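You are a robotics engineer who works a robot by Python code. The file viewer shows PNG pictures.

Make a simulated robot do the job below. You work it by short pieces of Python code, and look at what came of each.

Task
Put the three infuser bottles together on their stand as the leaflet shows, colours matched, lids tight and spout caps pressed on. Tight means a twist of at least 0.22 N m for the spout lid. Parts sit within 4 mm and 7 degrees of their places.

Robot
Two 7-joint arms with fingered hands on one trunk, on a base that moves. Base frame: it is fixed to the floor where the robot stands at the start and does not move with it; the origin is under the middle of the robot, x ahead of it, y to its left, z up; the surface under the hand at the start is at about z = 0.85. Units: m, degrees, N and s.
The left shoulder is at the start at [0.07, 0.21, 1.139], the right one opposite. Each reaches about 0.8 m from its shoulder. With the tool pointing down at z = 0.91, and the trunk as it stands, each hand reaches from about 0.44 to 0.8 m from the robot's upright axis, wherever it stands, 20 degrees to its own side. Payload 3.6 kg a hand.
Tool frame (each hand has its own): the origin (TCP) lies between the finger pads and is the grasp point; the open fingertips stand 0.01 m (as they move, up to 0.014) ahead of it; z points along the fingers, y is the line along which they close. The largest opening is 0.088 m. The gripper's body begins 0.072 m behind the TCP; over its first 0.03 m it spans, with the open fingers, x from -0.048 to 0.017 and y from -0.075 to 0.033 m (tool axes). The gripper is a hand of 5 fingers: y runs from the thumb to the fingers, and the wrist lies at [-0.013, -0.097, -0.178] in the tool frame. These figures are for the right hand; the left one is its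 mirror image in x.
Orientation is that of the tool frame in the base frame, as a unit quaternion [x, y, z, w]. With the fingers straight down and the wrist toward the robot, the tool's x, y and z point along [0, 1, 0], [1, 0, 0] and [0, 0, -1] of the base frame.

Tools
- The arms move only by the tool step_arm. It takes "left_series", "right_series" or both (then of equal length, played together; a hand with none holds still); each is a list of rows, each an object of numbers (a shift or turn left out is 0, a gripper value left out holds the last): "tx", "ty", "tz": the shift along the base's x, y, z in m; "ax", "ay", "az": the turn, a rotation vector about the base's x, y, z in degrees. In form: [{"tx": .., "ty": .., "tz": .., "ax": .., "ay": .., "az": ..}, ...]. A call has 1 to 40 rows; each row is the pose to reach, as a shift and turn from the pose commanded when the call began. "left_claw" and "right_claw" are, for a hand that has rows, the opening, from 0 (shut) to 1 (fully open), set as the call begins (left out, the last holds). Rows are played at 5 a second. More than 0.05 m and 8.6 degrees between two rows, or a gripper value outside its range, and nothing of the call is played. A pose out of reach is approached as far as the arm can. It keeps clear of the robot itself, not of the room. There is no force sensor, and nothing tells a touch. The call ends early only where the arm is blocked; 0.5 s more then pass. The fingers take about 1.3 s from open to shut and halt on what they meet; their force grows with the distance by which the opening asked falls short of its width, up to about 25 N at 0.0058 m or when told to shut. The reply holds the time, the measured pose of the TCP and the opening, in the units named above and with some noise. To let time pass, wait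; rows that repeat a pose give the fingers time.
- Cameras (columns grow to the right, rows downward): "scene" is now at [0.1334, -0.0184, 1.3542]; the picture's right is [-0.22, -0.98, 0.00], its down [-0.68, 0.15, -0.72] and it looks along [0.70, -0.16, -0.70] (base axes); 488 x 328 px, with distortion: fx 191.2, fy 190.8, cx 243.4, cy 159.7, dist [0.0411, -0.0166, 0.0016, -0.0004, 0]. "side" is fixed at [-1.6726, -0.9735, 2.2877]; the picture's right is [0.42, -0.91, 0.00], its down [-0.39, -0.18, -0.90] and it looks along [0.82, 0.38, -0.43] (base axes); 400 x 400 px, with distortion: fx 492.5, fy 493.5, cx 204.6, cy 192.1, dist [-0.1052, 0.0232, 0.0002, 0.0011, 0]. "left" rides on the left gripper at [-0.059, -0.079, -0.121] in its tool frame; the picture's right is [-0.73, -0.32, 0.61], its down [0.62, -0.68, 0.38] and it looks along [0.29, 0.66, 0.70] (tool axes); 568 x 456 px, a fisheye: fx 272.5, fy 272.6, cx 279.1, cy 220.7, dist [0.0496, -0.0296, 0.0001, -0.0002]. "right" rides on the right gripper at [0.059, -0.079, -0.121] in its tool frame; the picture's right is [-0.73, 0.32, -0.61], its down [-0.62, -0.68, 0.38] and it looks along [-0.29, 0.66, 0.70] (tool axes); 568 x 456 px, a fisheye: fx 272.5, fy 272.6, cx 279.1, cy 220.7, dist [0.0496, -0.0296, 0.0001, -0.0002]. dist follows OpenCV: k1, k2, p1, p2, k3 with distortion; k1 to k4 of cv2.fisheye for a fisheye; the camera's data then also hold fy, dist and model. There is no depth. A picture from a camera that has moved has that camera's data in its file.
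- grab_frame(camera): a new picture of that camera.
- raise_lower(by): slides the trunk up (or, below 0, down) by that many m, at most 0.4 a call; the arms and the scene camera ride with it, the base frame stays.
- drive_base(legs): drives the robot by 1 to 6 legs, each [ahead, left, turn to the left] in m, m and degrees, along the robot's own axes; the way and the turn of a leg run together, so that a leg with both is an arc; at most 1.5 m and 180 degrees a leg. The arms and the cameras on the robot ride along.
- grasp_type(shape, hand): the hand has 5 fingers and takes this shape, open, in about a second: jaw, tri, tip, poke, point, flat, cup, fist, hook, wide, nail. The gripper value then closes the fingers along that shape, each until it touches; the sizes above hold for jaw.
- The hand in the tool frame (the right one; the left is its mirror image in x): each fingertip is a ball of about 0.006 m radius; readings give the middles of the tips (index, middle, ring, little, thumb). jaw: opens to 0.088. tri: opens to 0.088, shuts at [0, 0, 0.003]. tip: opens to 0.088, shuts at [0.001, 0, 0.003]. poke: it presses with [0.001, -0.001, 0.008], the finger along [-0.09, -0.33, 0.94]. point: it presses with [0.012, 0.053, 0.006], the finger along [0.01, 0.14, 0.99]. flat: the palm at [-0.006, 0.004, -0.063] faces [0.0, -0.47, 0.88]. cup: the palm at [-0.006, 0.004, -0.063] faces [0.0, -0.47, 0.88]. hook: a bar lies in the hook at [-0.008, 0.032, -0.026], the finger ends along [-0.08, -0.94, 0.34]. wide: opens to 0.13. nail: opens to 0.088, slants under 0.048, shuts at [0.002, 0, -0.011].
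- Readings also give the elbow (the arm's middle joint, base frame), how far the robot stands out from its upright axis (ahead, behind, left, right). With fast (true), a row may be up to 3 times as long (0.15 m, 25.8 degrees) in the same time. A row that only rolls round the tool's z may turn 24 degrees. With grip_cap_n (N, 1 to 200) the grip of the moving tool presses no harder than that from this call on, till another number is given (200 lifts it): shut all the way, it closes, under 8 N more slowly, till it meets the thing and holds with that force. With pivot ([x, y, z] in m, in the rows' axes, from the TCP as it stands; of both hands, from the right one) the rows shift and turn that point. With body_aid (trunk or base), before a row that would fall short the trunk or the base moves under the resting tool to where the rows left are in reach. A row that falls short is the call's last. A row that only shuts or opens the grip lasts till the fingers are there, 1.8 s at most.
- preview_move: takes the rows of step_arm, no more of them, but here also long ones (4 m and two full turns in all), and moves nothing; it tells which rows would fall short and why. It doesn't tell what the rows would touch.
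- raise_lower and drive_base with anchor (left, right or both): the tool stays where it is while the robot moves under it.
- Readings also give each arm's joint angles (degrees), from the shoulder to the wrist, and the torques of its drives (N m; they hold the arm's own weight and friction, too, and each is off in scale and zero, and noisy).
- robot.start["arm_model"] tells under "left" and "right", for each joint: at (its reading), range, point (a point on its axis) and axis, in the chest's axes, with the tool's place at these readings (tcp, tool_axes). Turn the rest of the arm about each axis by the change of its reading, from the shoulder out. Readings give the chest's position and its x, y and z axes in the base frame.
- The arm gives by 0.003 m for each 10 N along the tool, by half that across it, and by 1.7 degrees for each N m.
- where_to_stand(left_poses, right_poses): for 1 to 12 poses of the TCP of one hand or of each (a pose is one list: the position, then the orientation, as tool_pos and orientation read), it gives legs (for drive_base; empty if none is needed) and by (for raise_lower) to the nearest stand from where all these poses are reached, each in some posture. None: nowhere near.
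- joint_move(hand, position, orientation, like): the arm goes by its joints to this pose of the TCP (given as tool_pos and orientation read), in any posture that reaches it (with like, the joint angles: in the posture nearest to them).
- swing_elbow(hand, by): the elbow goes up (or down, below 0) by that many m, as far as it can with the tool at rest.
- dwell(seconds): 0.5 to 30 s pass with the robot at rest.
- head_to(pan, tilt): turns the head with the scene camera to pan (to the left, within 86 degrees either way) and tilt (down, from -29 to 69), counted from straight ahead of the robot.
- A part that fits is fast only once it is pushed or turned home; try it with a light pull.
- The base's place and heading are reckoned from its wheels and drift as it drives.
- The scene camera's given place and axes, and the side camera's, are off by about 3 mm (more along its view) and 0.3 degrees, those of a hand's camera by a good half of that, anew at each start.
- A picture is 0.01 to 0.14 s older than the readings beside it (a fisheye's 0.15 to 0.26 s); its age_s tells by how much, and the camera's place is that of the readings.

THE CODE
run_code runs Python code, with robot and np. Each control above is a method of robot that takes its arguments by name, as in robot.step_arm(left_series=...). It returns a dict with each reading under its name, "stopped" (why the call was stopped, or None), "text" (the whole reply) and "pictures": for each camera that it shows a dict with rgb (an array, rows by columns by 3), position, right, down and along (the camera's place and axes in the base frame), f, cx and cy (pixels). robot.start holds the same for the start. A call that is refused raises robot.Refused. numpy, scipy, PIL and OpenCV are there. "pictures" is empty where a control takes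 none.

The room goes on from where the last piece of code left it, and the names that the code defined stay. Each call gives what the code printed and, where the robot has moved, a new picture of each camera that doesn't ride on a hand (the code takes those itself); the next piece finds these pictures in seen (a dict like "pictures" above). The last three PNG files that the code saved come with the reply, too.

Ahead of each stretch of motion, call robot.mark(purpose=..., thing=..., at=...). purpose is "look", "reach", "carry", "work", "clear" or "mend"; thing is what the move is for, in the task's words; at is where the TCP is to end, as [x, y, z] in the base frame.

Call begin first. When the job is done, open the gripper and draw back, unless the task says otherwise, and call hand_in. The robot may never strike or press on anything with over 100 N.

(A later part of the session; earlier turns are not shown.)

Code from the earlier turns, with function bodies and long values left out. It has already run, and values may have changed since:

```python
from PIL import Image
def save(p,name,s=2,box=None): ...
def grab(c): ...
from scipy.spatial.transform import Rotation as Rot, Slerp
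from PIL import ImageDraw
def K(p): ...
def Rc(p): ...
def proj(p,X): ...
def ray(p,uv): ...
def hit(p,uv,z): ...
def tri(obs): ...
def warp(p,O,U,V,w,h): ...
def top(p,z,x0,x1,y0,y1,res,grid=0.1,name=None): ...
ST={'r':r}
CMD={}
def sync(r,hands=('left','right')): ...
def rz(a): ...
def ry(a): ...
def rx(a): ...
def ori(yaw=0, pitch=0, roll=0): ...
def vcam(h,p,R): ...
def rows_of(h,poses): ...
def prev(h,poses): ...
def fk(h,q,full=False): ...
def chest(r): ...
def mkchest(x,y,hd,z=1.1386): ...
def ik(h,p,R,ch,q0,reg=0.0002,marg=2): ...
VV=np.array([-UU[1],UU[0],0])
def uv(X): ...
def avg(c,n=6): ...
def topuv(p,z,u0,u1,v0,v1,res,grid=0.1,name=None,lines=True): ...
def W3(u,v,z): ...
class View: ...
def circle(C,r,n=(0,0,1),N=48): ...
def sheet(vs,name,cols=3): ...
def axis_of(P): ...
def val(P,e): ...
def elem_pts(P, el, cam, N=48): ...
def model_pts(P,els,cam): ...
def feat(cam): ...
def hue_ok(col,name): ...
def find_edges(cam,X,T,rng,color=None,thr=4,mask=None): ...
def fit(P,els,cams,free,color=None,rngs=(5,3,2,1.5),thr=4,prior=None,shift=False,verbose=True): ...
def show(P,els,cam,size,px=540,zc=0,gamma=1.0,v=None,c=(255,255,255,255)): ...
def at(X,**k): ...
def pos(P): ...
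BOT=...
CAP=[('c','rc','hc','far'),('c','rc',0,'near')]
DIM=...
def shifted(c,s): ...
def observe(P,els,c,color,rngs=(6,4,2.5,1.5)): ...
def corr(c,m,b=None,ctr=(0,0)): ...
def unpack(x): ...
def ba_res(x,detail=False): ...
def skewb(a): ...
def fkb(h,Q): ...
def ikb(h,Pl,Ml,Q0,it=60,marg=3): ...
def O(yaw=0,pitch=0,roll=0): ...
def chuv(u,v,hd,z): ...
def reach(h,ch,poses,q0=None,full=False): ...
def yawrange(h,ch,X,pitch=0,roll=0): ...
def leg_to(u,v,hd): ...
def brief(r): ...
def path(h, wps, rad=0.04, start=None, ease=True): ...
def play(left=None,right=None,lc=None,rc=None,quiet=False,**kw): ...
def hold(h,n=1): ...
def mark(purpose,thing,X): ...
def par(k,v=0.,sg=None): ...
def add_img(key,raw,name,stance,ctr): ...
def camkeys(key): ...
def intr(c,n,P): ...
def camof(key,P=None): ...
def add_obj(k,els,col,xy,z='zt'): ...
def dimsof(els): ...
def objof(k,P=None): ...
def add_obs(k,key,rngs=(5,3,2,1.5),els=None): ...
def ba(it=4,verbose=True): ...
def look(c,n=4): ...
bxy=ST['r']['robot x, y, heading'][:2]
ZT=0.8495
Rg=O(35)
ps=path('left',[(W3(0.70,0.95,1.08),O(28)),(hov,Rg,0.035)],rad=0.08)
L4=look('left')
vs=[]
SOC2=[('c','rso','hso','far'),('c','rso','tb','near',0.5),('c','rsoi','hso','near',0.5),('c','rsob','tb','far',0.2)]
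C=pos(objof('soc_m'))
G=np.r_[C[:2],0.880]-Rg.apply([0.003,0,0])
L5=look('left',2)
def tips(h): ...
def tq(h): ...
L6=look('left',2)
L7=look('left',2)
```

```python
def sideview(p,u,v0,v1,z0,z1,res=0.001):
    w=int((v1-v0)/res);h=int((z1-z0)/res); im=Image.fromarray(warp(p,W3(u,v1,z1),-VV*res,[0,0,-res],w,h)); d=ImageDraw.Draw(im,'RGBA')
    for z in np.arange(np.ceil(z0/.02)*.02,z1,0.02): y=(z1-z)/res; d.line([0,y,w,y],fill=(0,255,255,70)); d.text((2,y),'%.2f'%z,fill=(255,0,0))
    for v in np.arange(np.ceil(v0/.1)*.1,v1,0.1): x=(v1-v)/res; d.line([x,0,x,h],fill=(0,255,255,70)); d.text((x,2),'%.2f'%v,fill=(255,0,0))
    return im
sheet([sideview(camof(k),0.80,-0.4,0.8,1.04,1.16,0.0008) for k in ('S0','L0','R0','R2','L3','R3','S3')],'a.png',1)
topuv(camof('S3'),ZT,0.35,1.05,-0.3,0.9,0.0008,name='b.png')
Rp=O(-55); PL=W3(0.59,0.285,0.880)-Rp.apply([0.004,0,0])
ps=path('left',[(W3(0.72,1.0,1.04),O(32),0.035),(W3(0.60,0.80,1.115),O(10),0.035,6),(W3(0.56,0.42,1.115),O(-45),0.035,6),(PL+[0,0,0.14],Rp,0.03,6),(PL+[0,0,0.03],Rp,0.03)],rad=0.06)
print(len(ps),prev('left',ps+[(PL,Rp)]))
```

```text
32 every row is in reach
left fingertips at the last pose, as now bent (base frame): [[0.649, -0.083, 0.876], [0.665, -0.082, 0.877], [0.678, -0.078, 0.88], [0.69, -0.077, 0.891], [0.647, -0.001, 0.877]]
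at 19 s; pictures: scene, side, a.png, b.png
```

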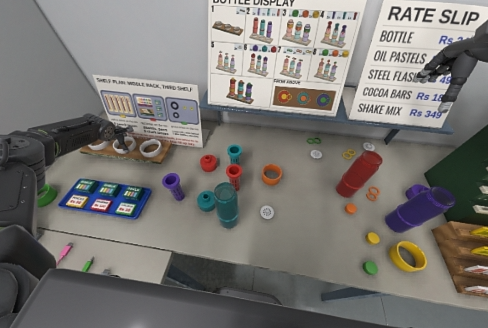

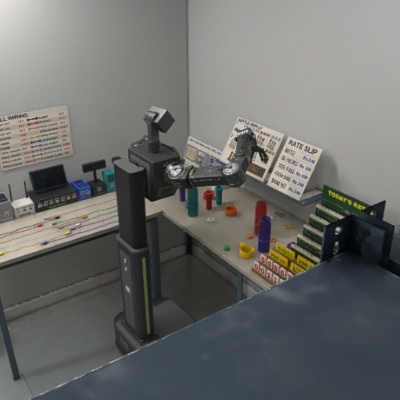

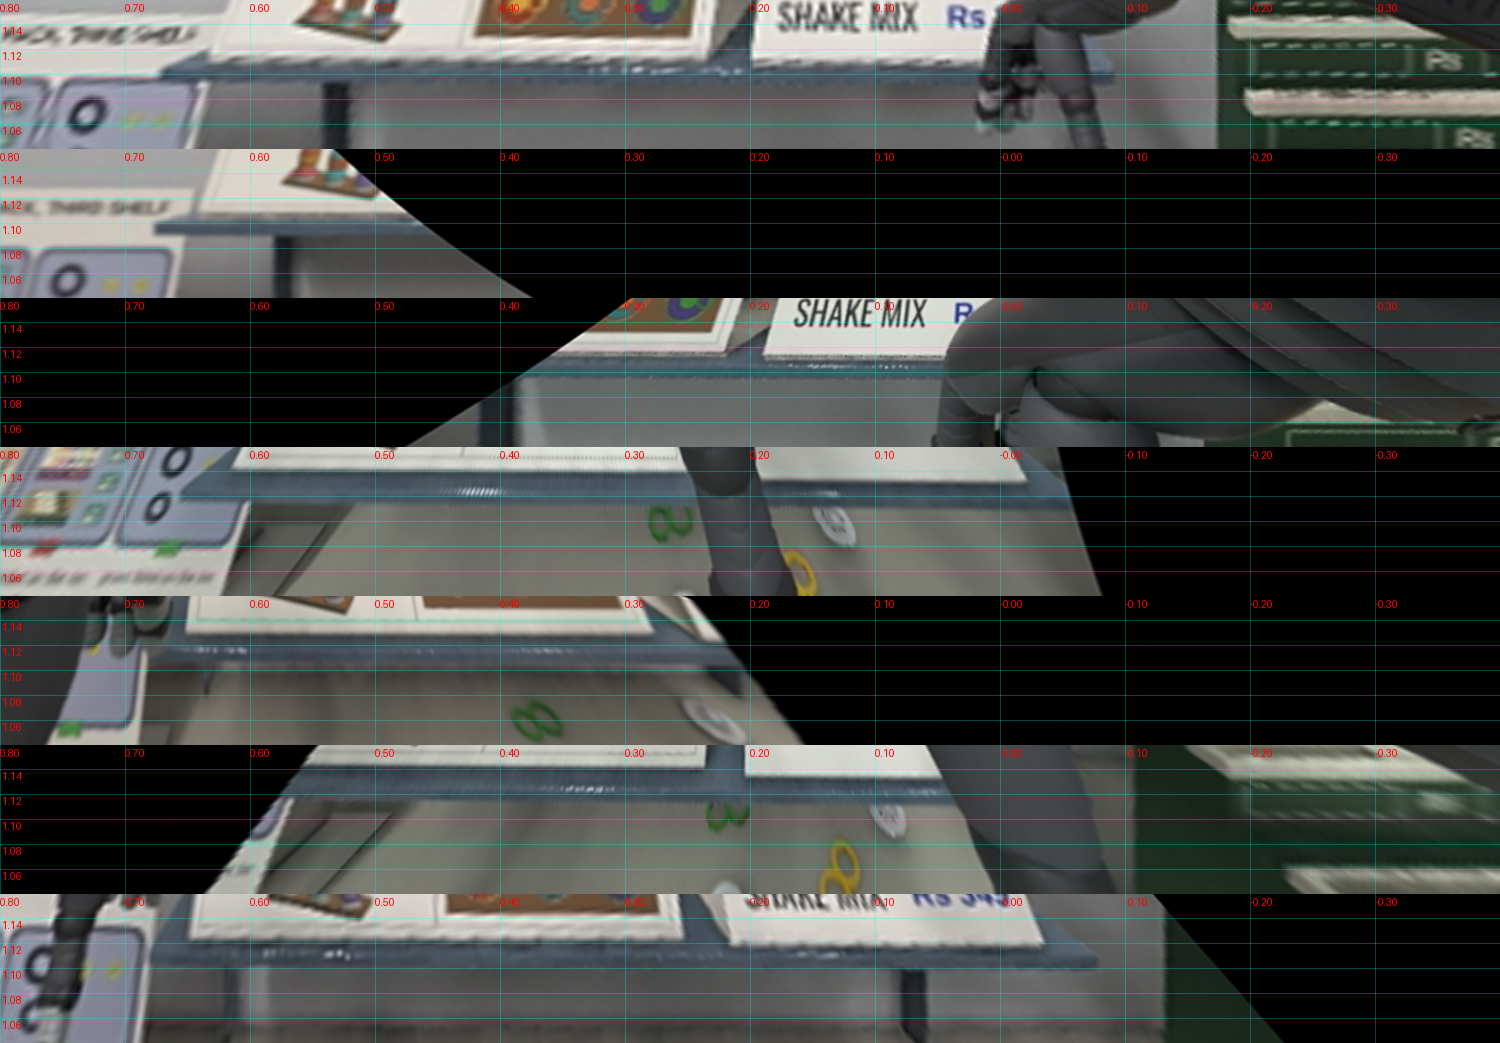

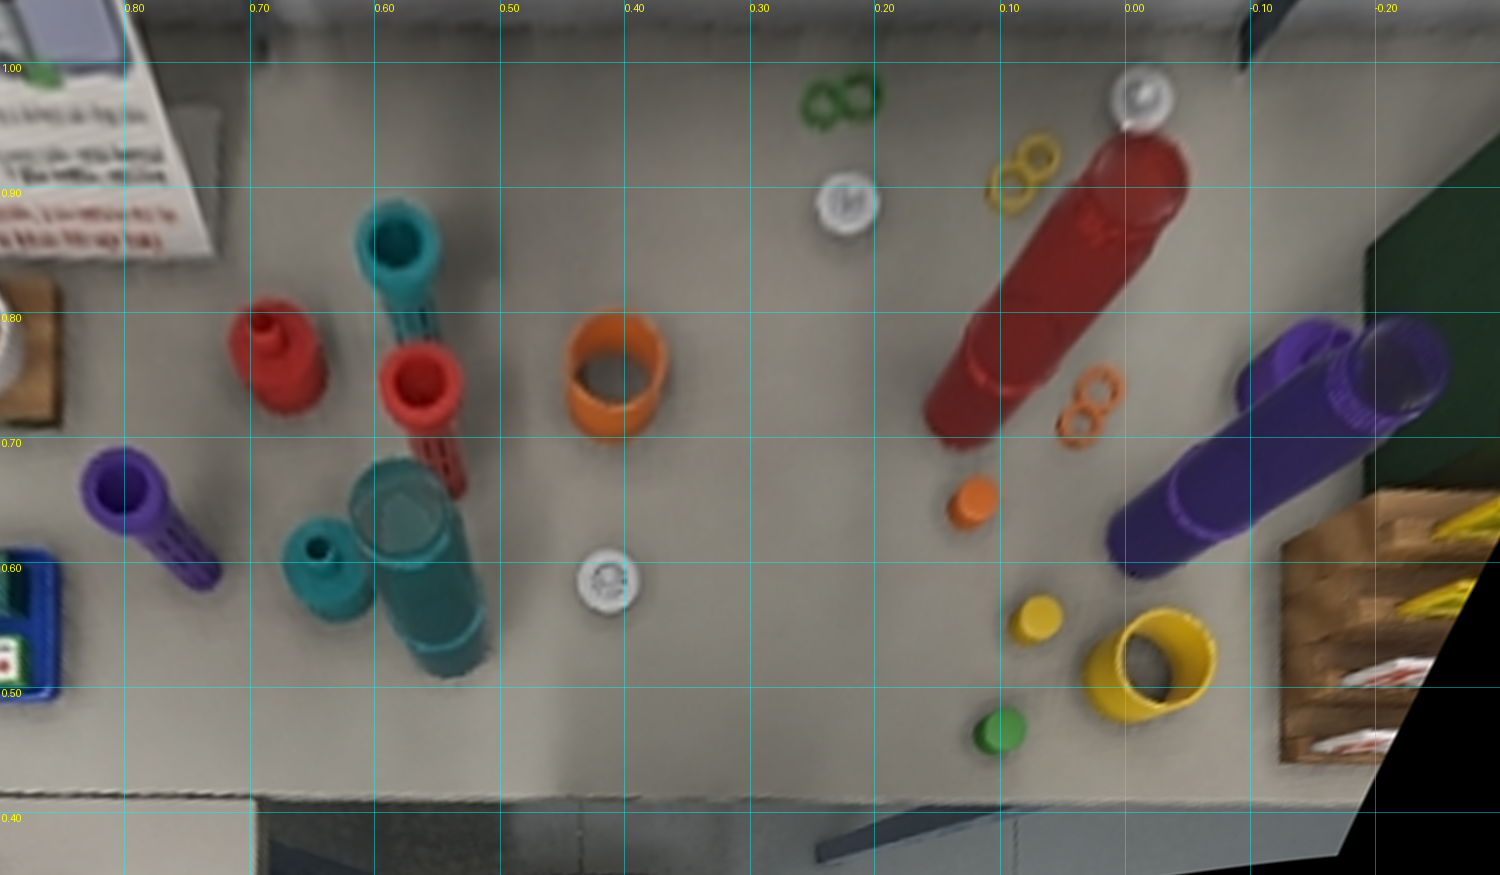

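```python
PL=W3(0.60,0.285,0.880)-Rp.apply([0.004,0,0])
ps=path('left',[(W3(0.72,1.0,1.04),O(32),0.035),(W3(0.60,0.80,1.12),O(10),0.035,6),(W3(0.57,0.42,1.12),O(-45),0.035,6),(PL+[0,0,0.15],Rp,0.03,6),(PL+[0,0,0.02],Rp,0.028)],rad=0.06)
mark('carry','stand',PL)
r=play(left=ps); print(tips('left'))
L8=look('left'); R8=look('right'); S8=look('scene'); save(L8,'l.png',1.5); save(R8,'r.png',2); save(S8,'s.png',3)
```

```text
t 26.8 stopped None base uv [0.181 0.44 ] 0.9 chest z 1.2878
  left [0.5985 0.2838 0.8986] yaw/pitch/roll -55.1 -0.0 -0.1 w 0.0722 jaw q [  77    1 -115   90   40  -40   61] err [ 1.8  1.1 -1.4] 0.2
  right [0.6881 0.1484 1.287 ] yaw/pitch/roll 1.1 -0.0 0.2 w 0.0876 jaw q [122  68 -95 109  85 -81  42] err [ 0.3 -2.5  0.4] 0.1
[[-0.0048  0.0394  0.0044]
 [ 0.0094  0.0397  0.0048]
 [ 0.0228  0.037   0.0002]
 [ 0.0361  0.0383 -0.011 ]
 [ 0.0012 -0.0431  0.003 ]]
at 27 s; pictures: scene, side, l.png, r.png, s.png
```

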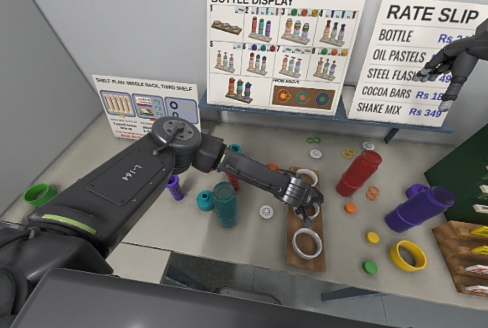

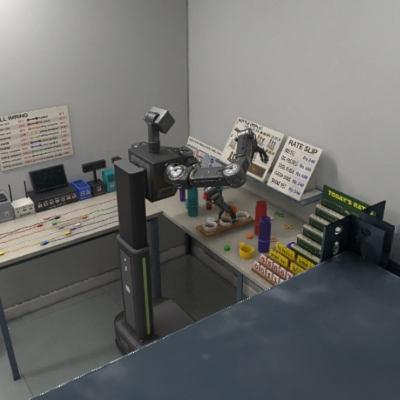

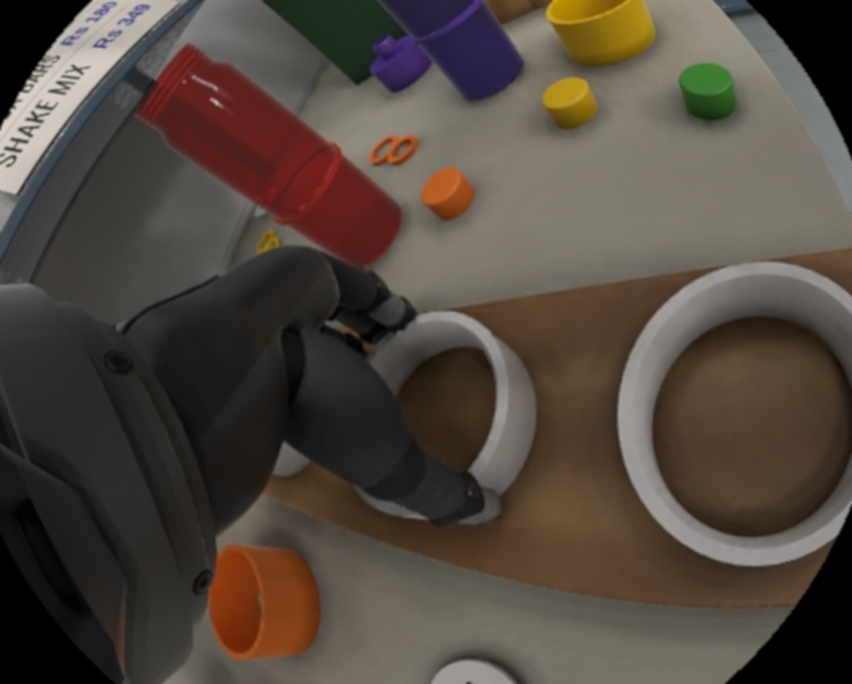

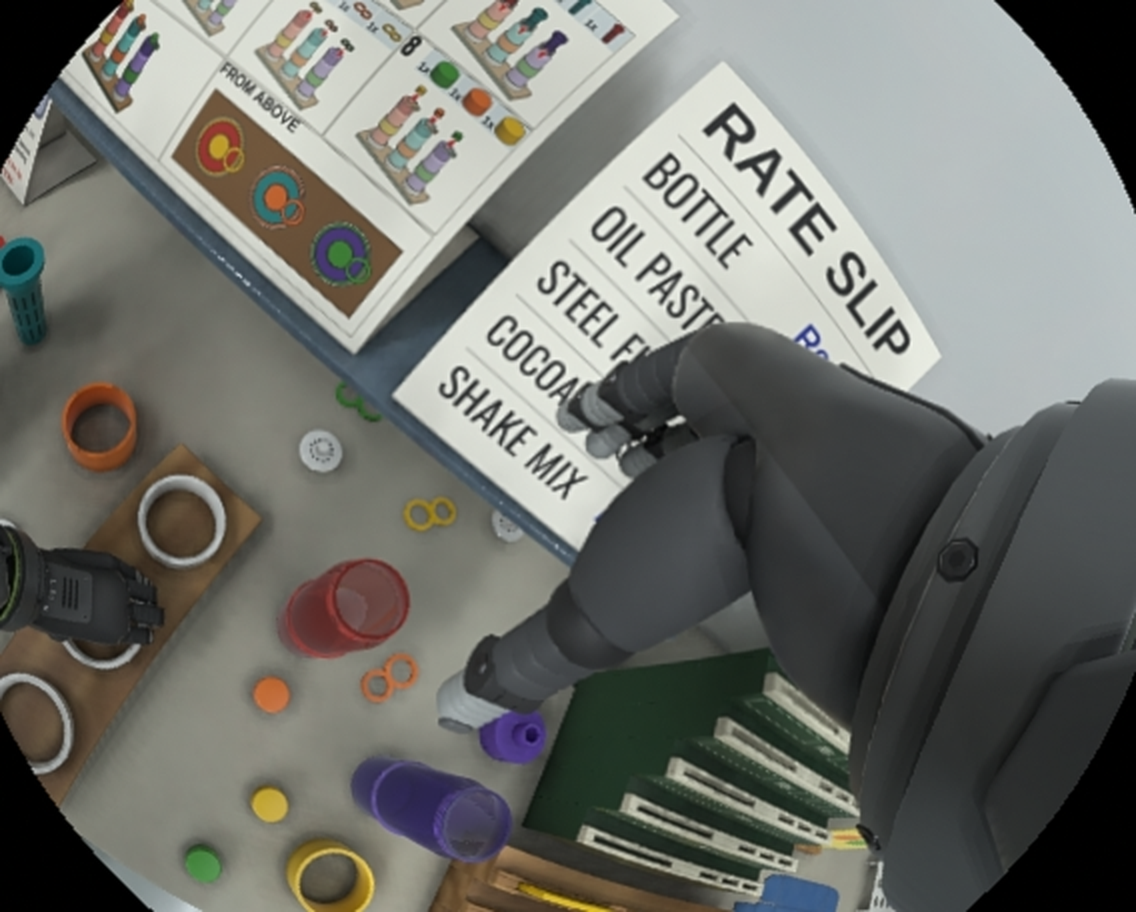

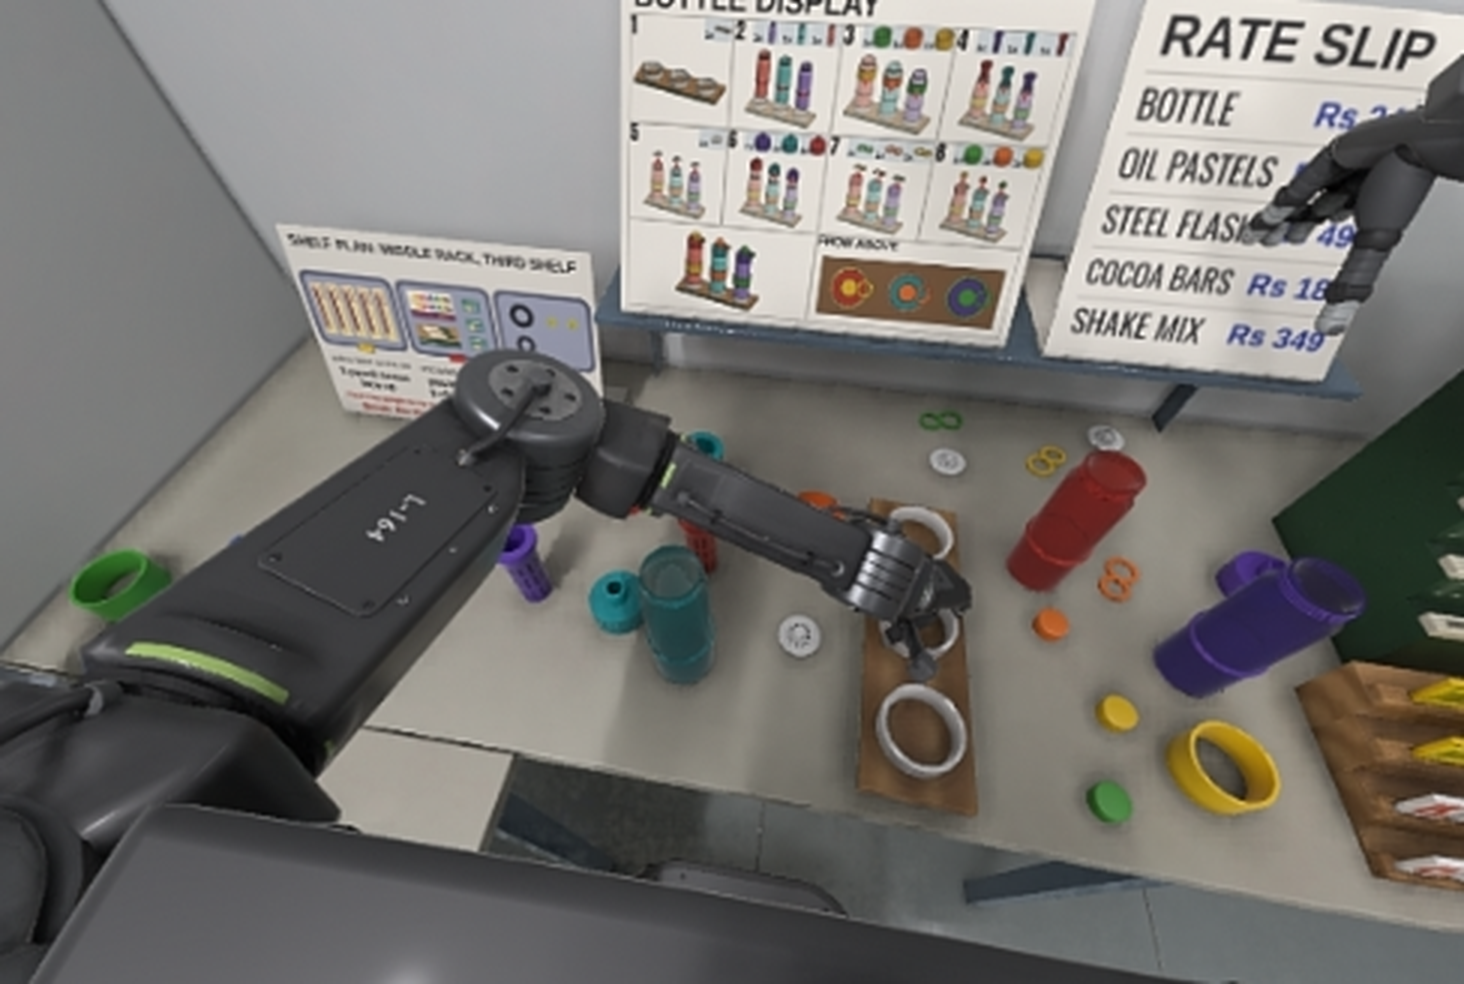

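```python
def armpts(h,r=None):
    r=r or ST['r']; P,M,pts=fk(h,r[h+'_joint angles'],True); c,C=chest(r); return pts@C.T+c
print(np.array([uv(p) for p in armpts('left')]))
p=CMD['left'][0].copy(); p[2]=0.8805
r=play(left=path('left',[(p,Rp,0.009)])); print(tq('left'))
mark('clear','stand',p+[0,0,0.2])
r=play(left=hold('left',2),lc=1); print(tips('left'))
L9=look('left'); save(L9,'l.png',1.5)
```

```text
[[0.2452 0.5838 1.2881]
 [0.244  0.6517 1.2882]
 [0.3335 0.6549 1.267 ]
 [0.5404 0.6358 1.2053]
 [0.563  0.5523 1.1599]
 [0.5508 0.3727 1.0776]
 [0.5699 0.3454 1.0338]]
t 27.9 stopped None base uv [0.181 0.44 ] 0.9 chest z 1.2895
  left [0.5989 0.2839 0.8839] yaw/pitch/roll -55.0 0.5 0.1 w 0.0723 jaw q [  74    0 -115   87   38  -39   61] err [2.2 1.2 3.4] 0.5
  right [0.6882 0.1491 1.2872] yaw/pitch/roll 1.1 -0.0 0.2 w 0.0876 jaw q [122  68 -95 109  85 -81  42] err [ 0.3 -1.8  0.6] 0.1
[11.54 -0.89  6.87  0.25 -0.26  0.52  0.05]
t 29.6 stopped None base uv [0.181 0.44 ] 0.9 chest z 1.2894
  left [0.5972 0.2826 0.8815] yaw/pitch/roll -55.1 0.1 -0.0 w 0.0812 jaw q [  74    0 -116   87   38  -39   61] err [ 0.5 -0.1  1. ] 0.2
  right [0.6885 0.149  1.2868] yaw/pitch/roll 1.1 -0.0 0.2 w 0.0876 jaw q [122  68 -95 109  85 -81  42] err [ 0.6 -1.9  0.2] 0.1
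[[-0.0042  0.0481  0.0024]
 [ 0.01    0.0498  0.0034]
 [ 0.0233  0.0503 -0.0003]
 [ 0.0362  0.0451 -0.0144]
 [-0.0003 -0.0509  0.0013]]
at 30 s; pictures: scene, side, l.png
```

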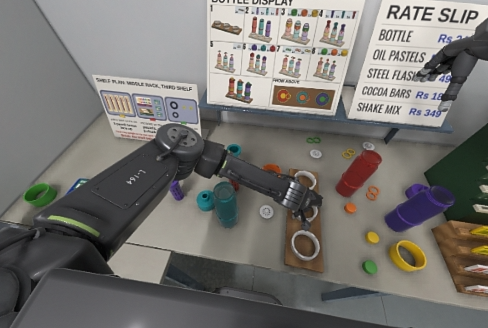

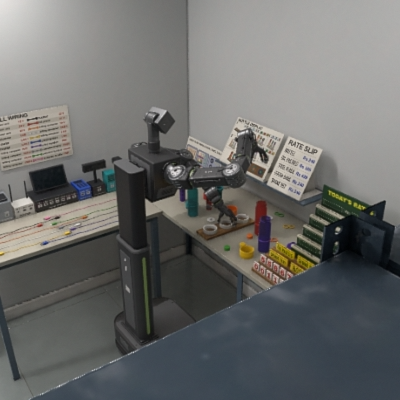

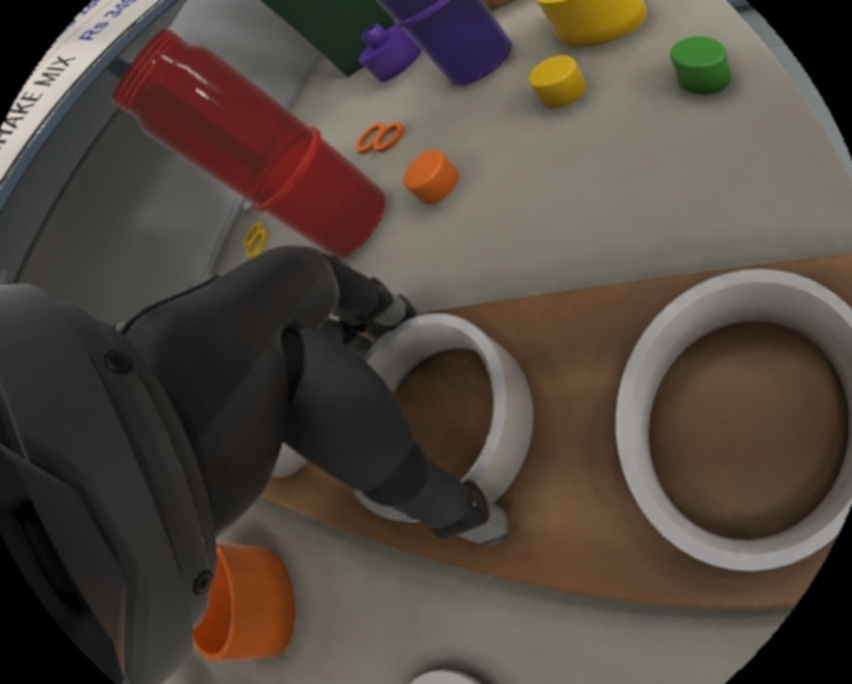

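```python
def tipsW(h,r):
    return Rot.from_quat(r[h+'_orientation']).apply(np.array(r[h+'_fingertips']))+r[h+'_tool_pos']
def drawtips(v,h,r,c=(0,255,0,255)):
    for t in tipsW(h,r): v.circ(t,0.006,t-v.o,c,20)
    return v
vs=[]
for c in (L5,L8,L9):
    vs.append(drawtips(View(c,c['st']['left_tool_pos'],0.13,540,gamma=0.6),'left',c['st']))
P=objof('bot_red'); vs.append(show(P,BOT,L9,0.1,zc=0.17)); vs.append(show(P,BOT,L9,0.12,zc=0.05)); vs.append(show(objof('cap_green'),CAP,L9,0.06,zc=0.01))
sheet(vs,'a.png')
sheet([View(L9,W3(0.72,0.03,0.85),0.1,540),View(L9,pos(objof('lid_purple'))+[0,0,0.03],0.1,540),show(objof('cap_orange'),CAP,L9,0.06,zc=0.01),View(L8,pos(objof('band_orange'))+[0,0,0.02],0.12,540),View(S8,S8['st']['left_tool_pos'],0.25,540,gamma=0.6),View(R8,S8['st']['left_tool_pos'],0.25,540,gamma=0.6)],'b.png')
```

```text
at 30 s; pictures: a.png, b.png
```

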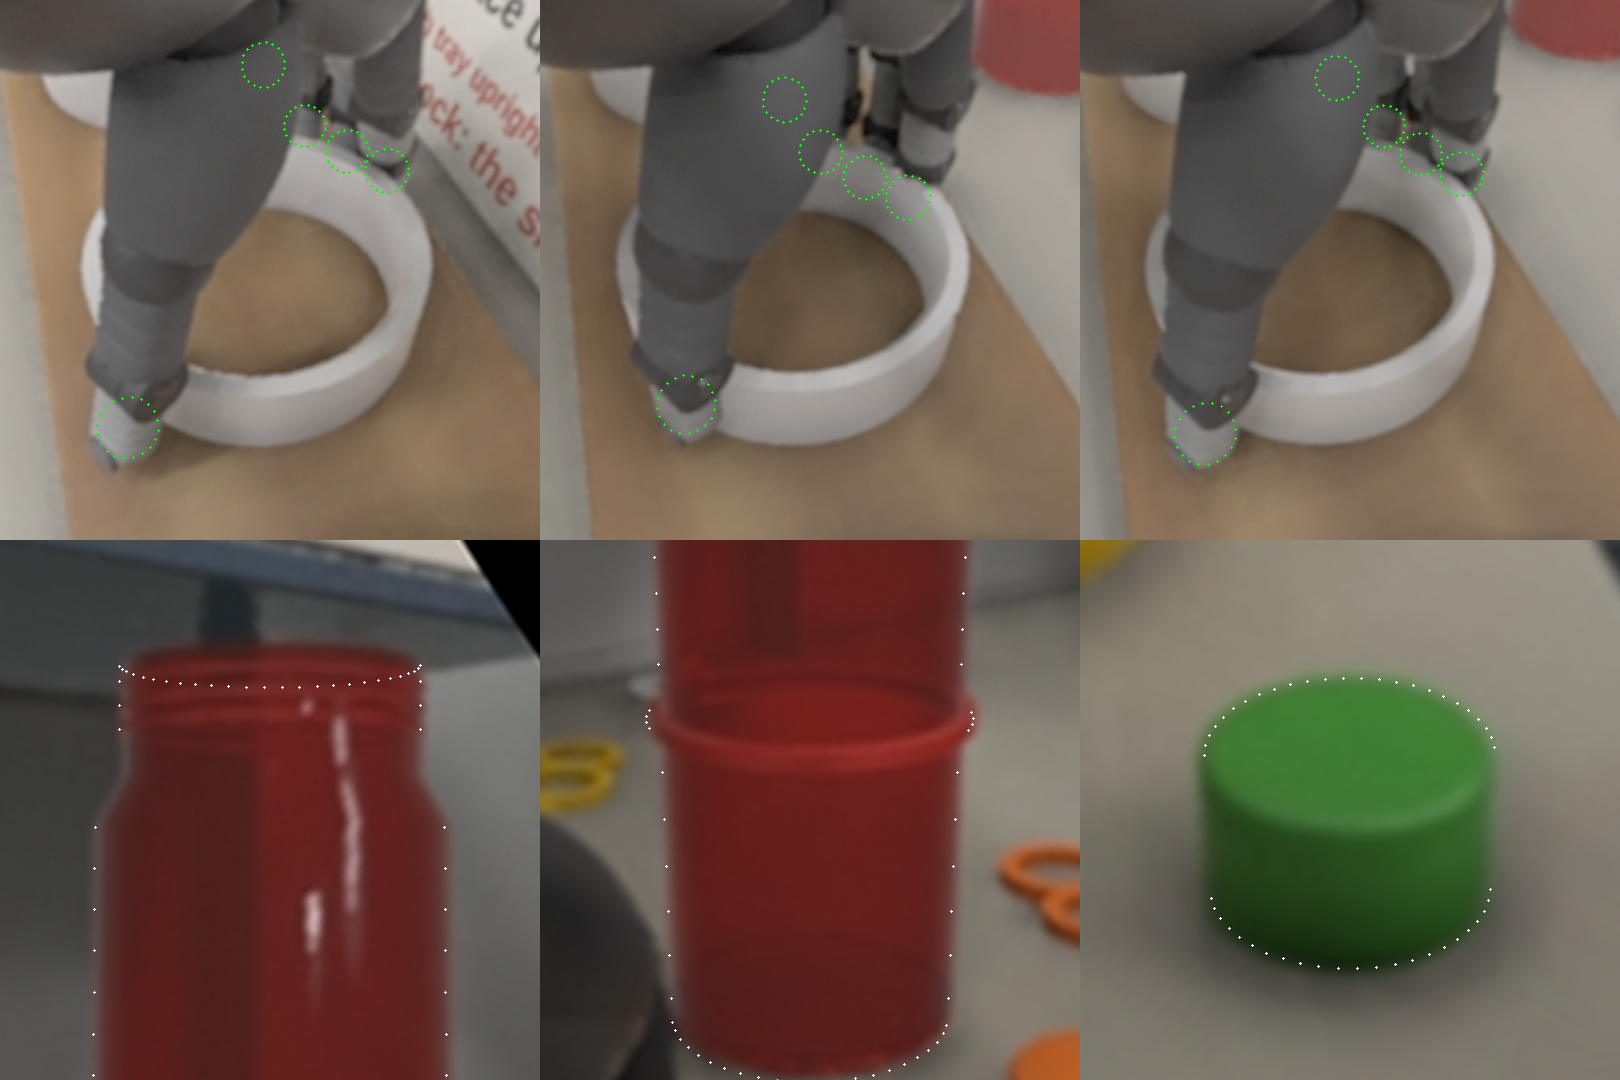

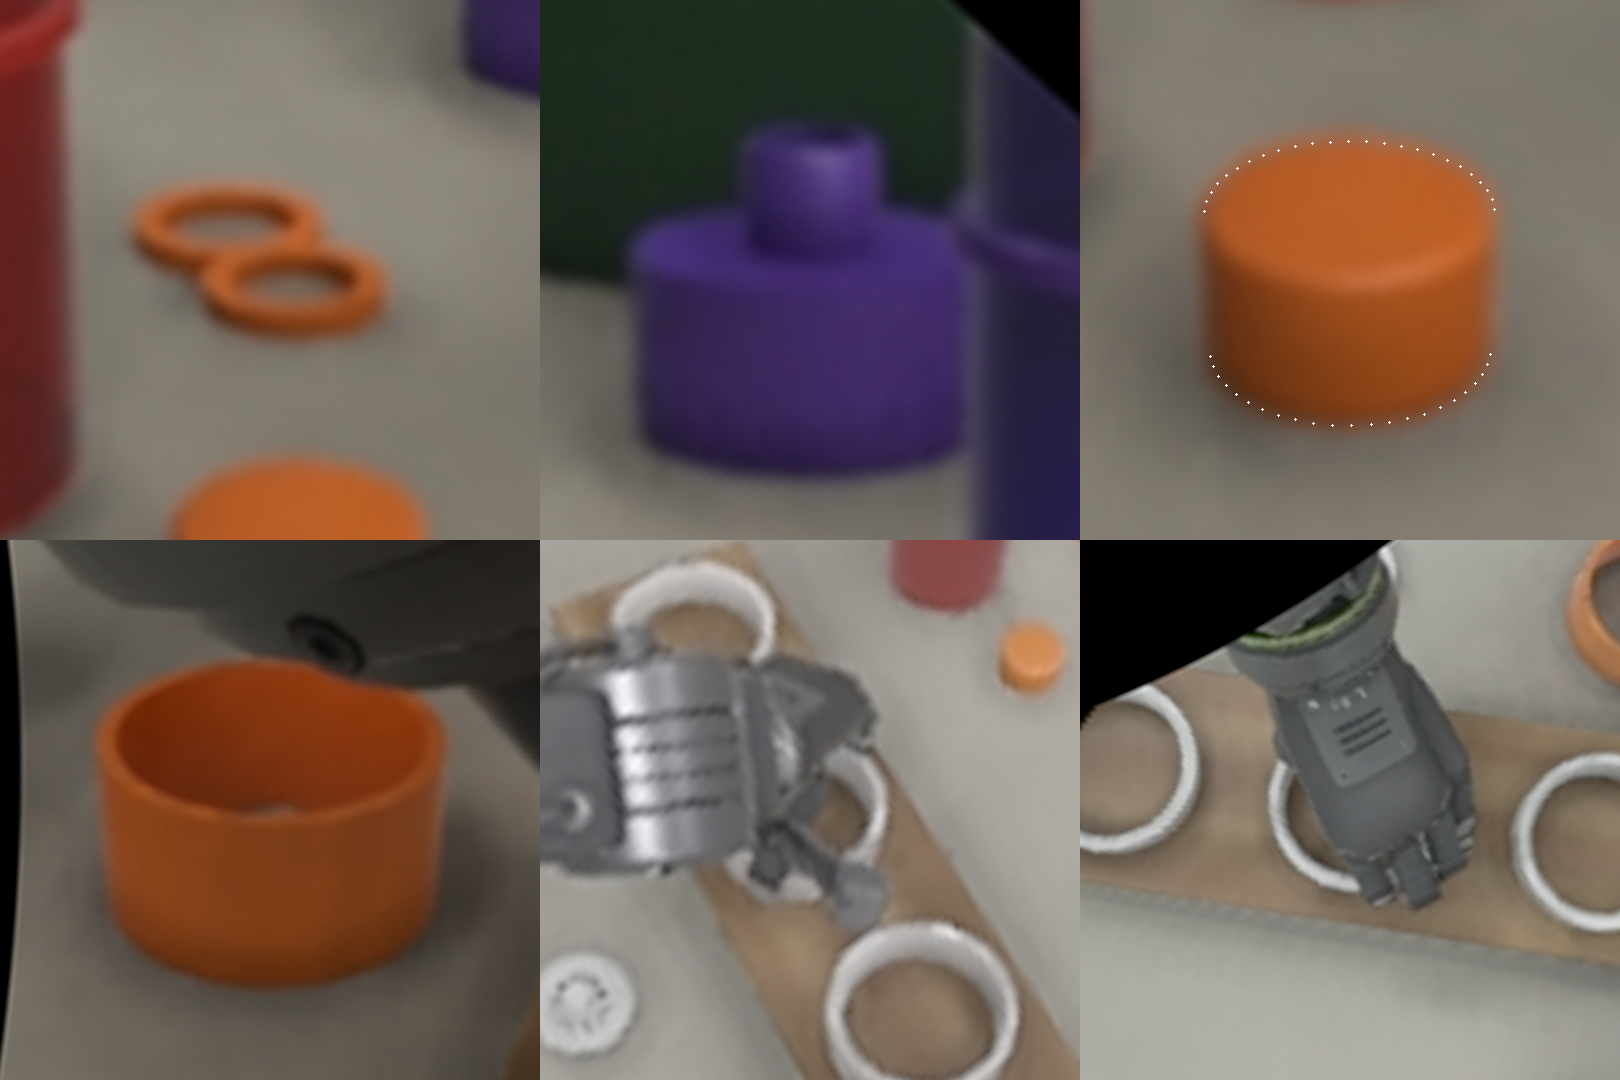

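```python
ZT=0.850
def oxy(k): return pos(objof(k))[:2]
def P3(xy,z): return np.array([xy[0],xy[1],z])
RL=O(-60); RR=O(30)
pl=path('left',[(CMD['left'][0]+[0,0,0.05],Rp,0.025),(W3(0.58,0.36,1.10),O(-57)),(P3(oxy('bot_teal'),1.105),RL,0.035),(P3(oxy('bot_teal'),1.085),RL,0.02)],rad=0.05)
pr=path('right',[(P3(oxy('bot_red'),1.085),RR,0.02,3)])
print(len(pl),len(pr)); print(prev('left',pl+[(P3(oxy('bot_teal'),1.036),RL),(W3(0.6,0.285,1.11),RL),(W3(0.6,0.285,1.05),RL)])); print(prev('right',pr+[(P3(oxy('bot_red'),1.036),RR),(W3(0.715,0.285,1.11),RR),(W3(0.715,0.285,1.05),RR)]))
```

```text
14 12
every row is in reach
left fingertips at the last pose, as now bent (base frame): [[0.658, -0.096, 1.048], [0.674, -0.097, 1.047], [0.687, -0.097, 1.05], [0.7, -0.093, 1.065], [0.663, 0.003, 1.049]]
every row is in reach
right fingertips at the last pose, as now bent (base frame): [[0.81, -0.099, 1.049], [0.811, -0.113, 1.048], [0.811, -0.127, 1.051], [0.809, -0.14, 1.067], [0.711, -0.104, 1.05]]
at 30 s; pictures: scene, side
```

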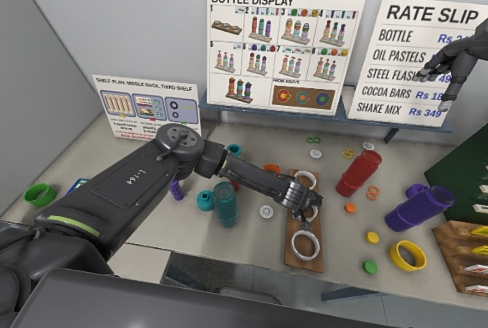

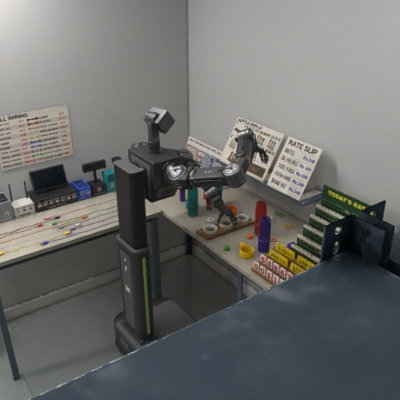

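```python
mark('reach','red and teal bottles',P3(oxy('bot_red'),1.036))
r=play(left=pl,right=pr)
r=robot.grasp_type(shape='tri',hand='right'); r=robot.grasp_type(shape='tri',hand='left'); brief(r); print(tips('left'),tips('right'))
L10=look('left'); R10=look('right'); S10=look('scene'); save(L10,'l.png',2); save(R10,'r.png',2); save(S10,'s.png',3)
```

```text
t 34.4 stopped None base uv [0.181 0.44 ] 0.9 chest z 1.2892
  left [0.5402 0.5424 1.085 ] yaw/pitch/roll -59.9 0.1 -0.0 w 0.0812 jaw q [ 107   59 -115  140   71  -42   27] err [0.6 0.7 0. ] 0.1
  right [0.7213 0.1294 1.0863] yaw/pitch/roll 29.9 0.2 -0.0 w 0.0878 jaw q [ 100   72 -106  102   91  -45    0] err [-0.6 -0.5  1.3] 0.2
t 36.5 stopped None base uv [0.181 0.44 ] 0.9 chest z 1.2892
  left [0.5404 0.5424 1.0849] yaw/pitch/roll -59.9 0.1 -0.0 w 0.0812 tri q [ 107   59 -115  140   71  -42   28] err [ 0.8  0.6 -0.1] 0.1
  right [0.7214 0.1294 1.0864] yaw/pitch/roll 29.9 0.2 -0.0 w 0.0863 tri q [ 100   72 -106  102   91  -45    0] err [-0.5 -0.5  1.4] 0.2
[[-0.0066  0.0464  0.0032]
 [ 0.0072  0.0493  0.0028]
 [ 0.0203 -0.0058 -0.0431]
 [ 0.0307 -0.0081 -0.0472]
 [-0.0003 -0.0509  0.0013]] [[ 0.0072  0.0495  0.0022]
 [-0.0068  0.0498  0.0027]
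 [-0.0209 -0.0056 -0.0456]
 [-0.0317 -0.0067 -0.0516]
 [ 0.     -0.05    0.0008]]
at 40 s; pictures: scene, side, l.png, r.png, s.png
```

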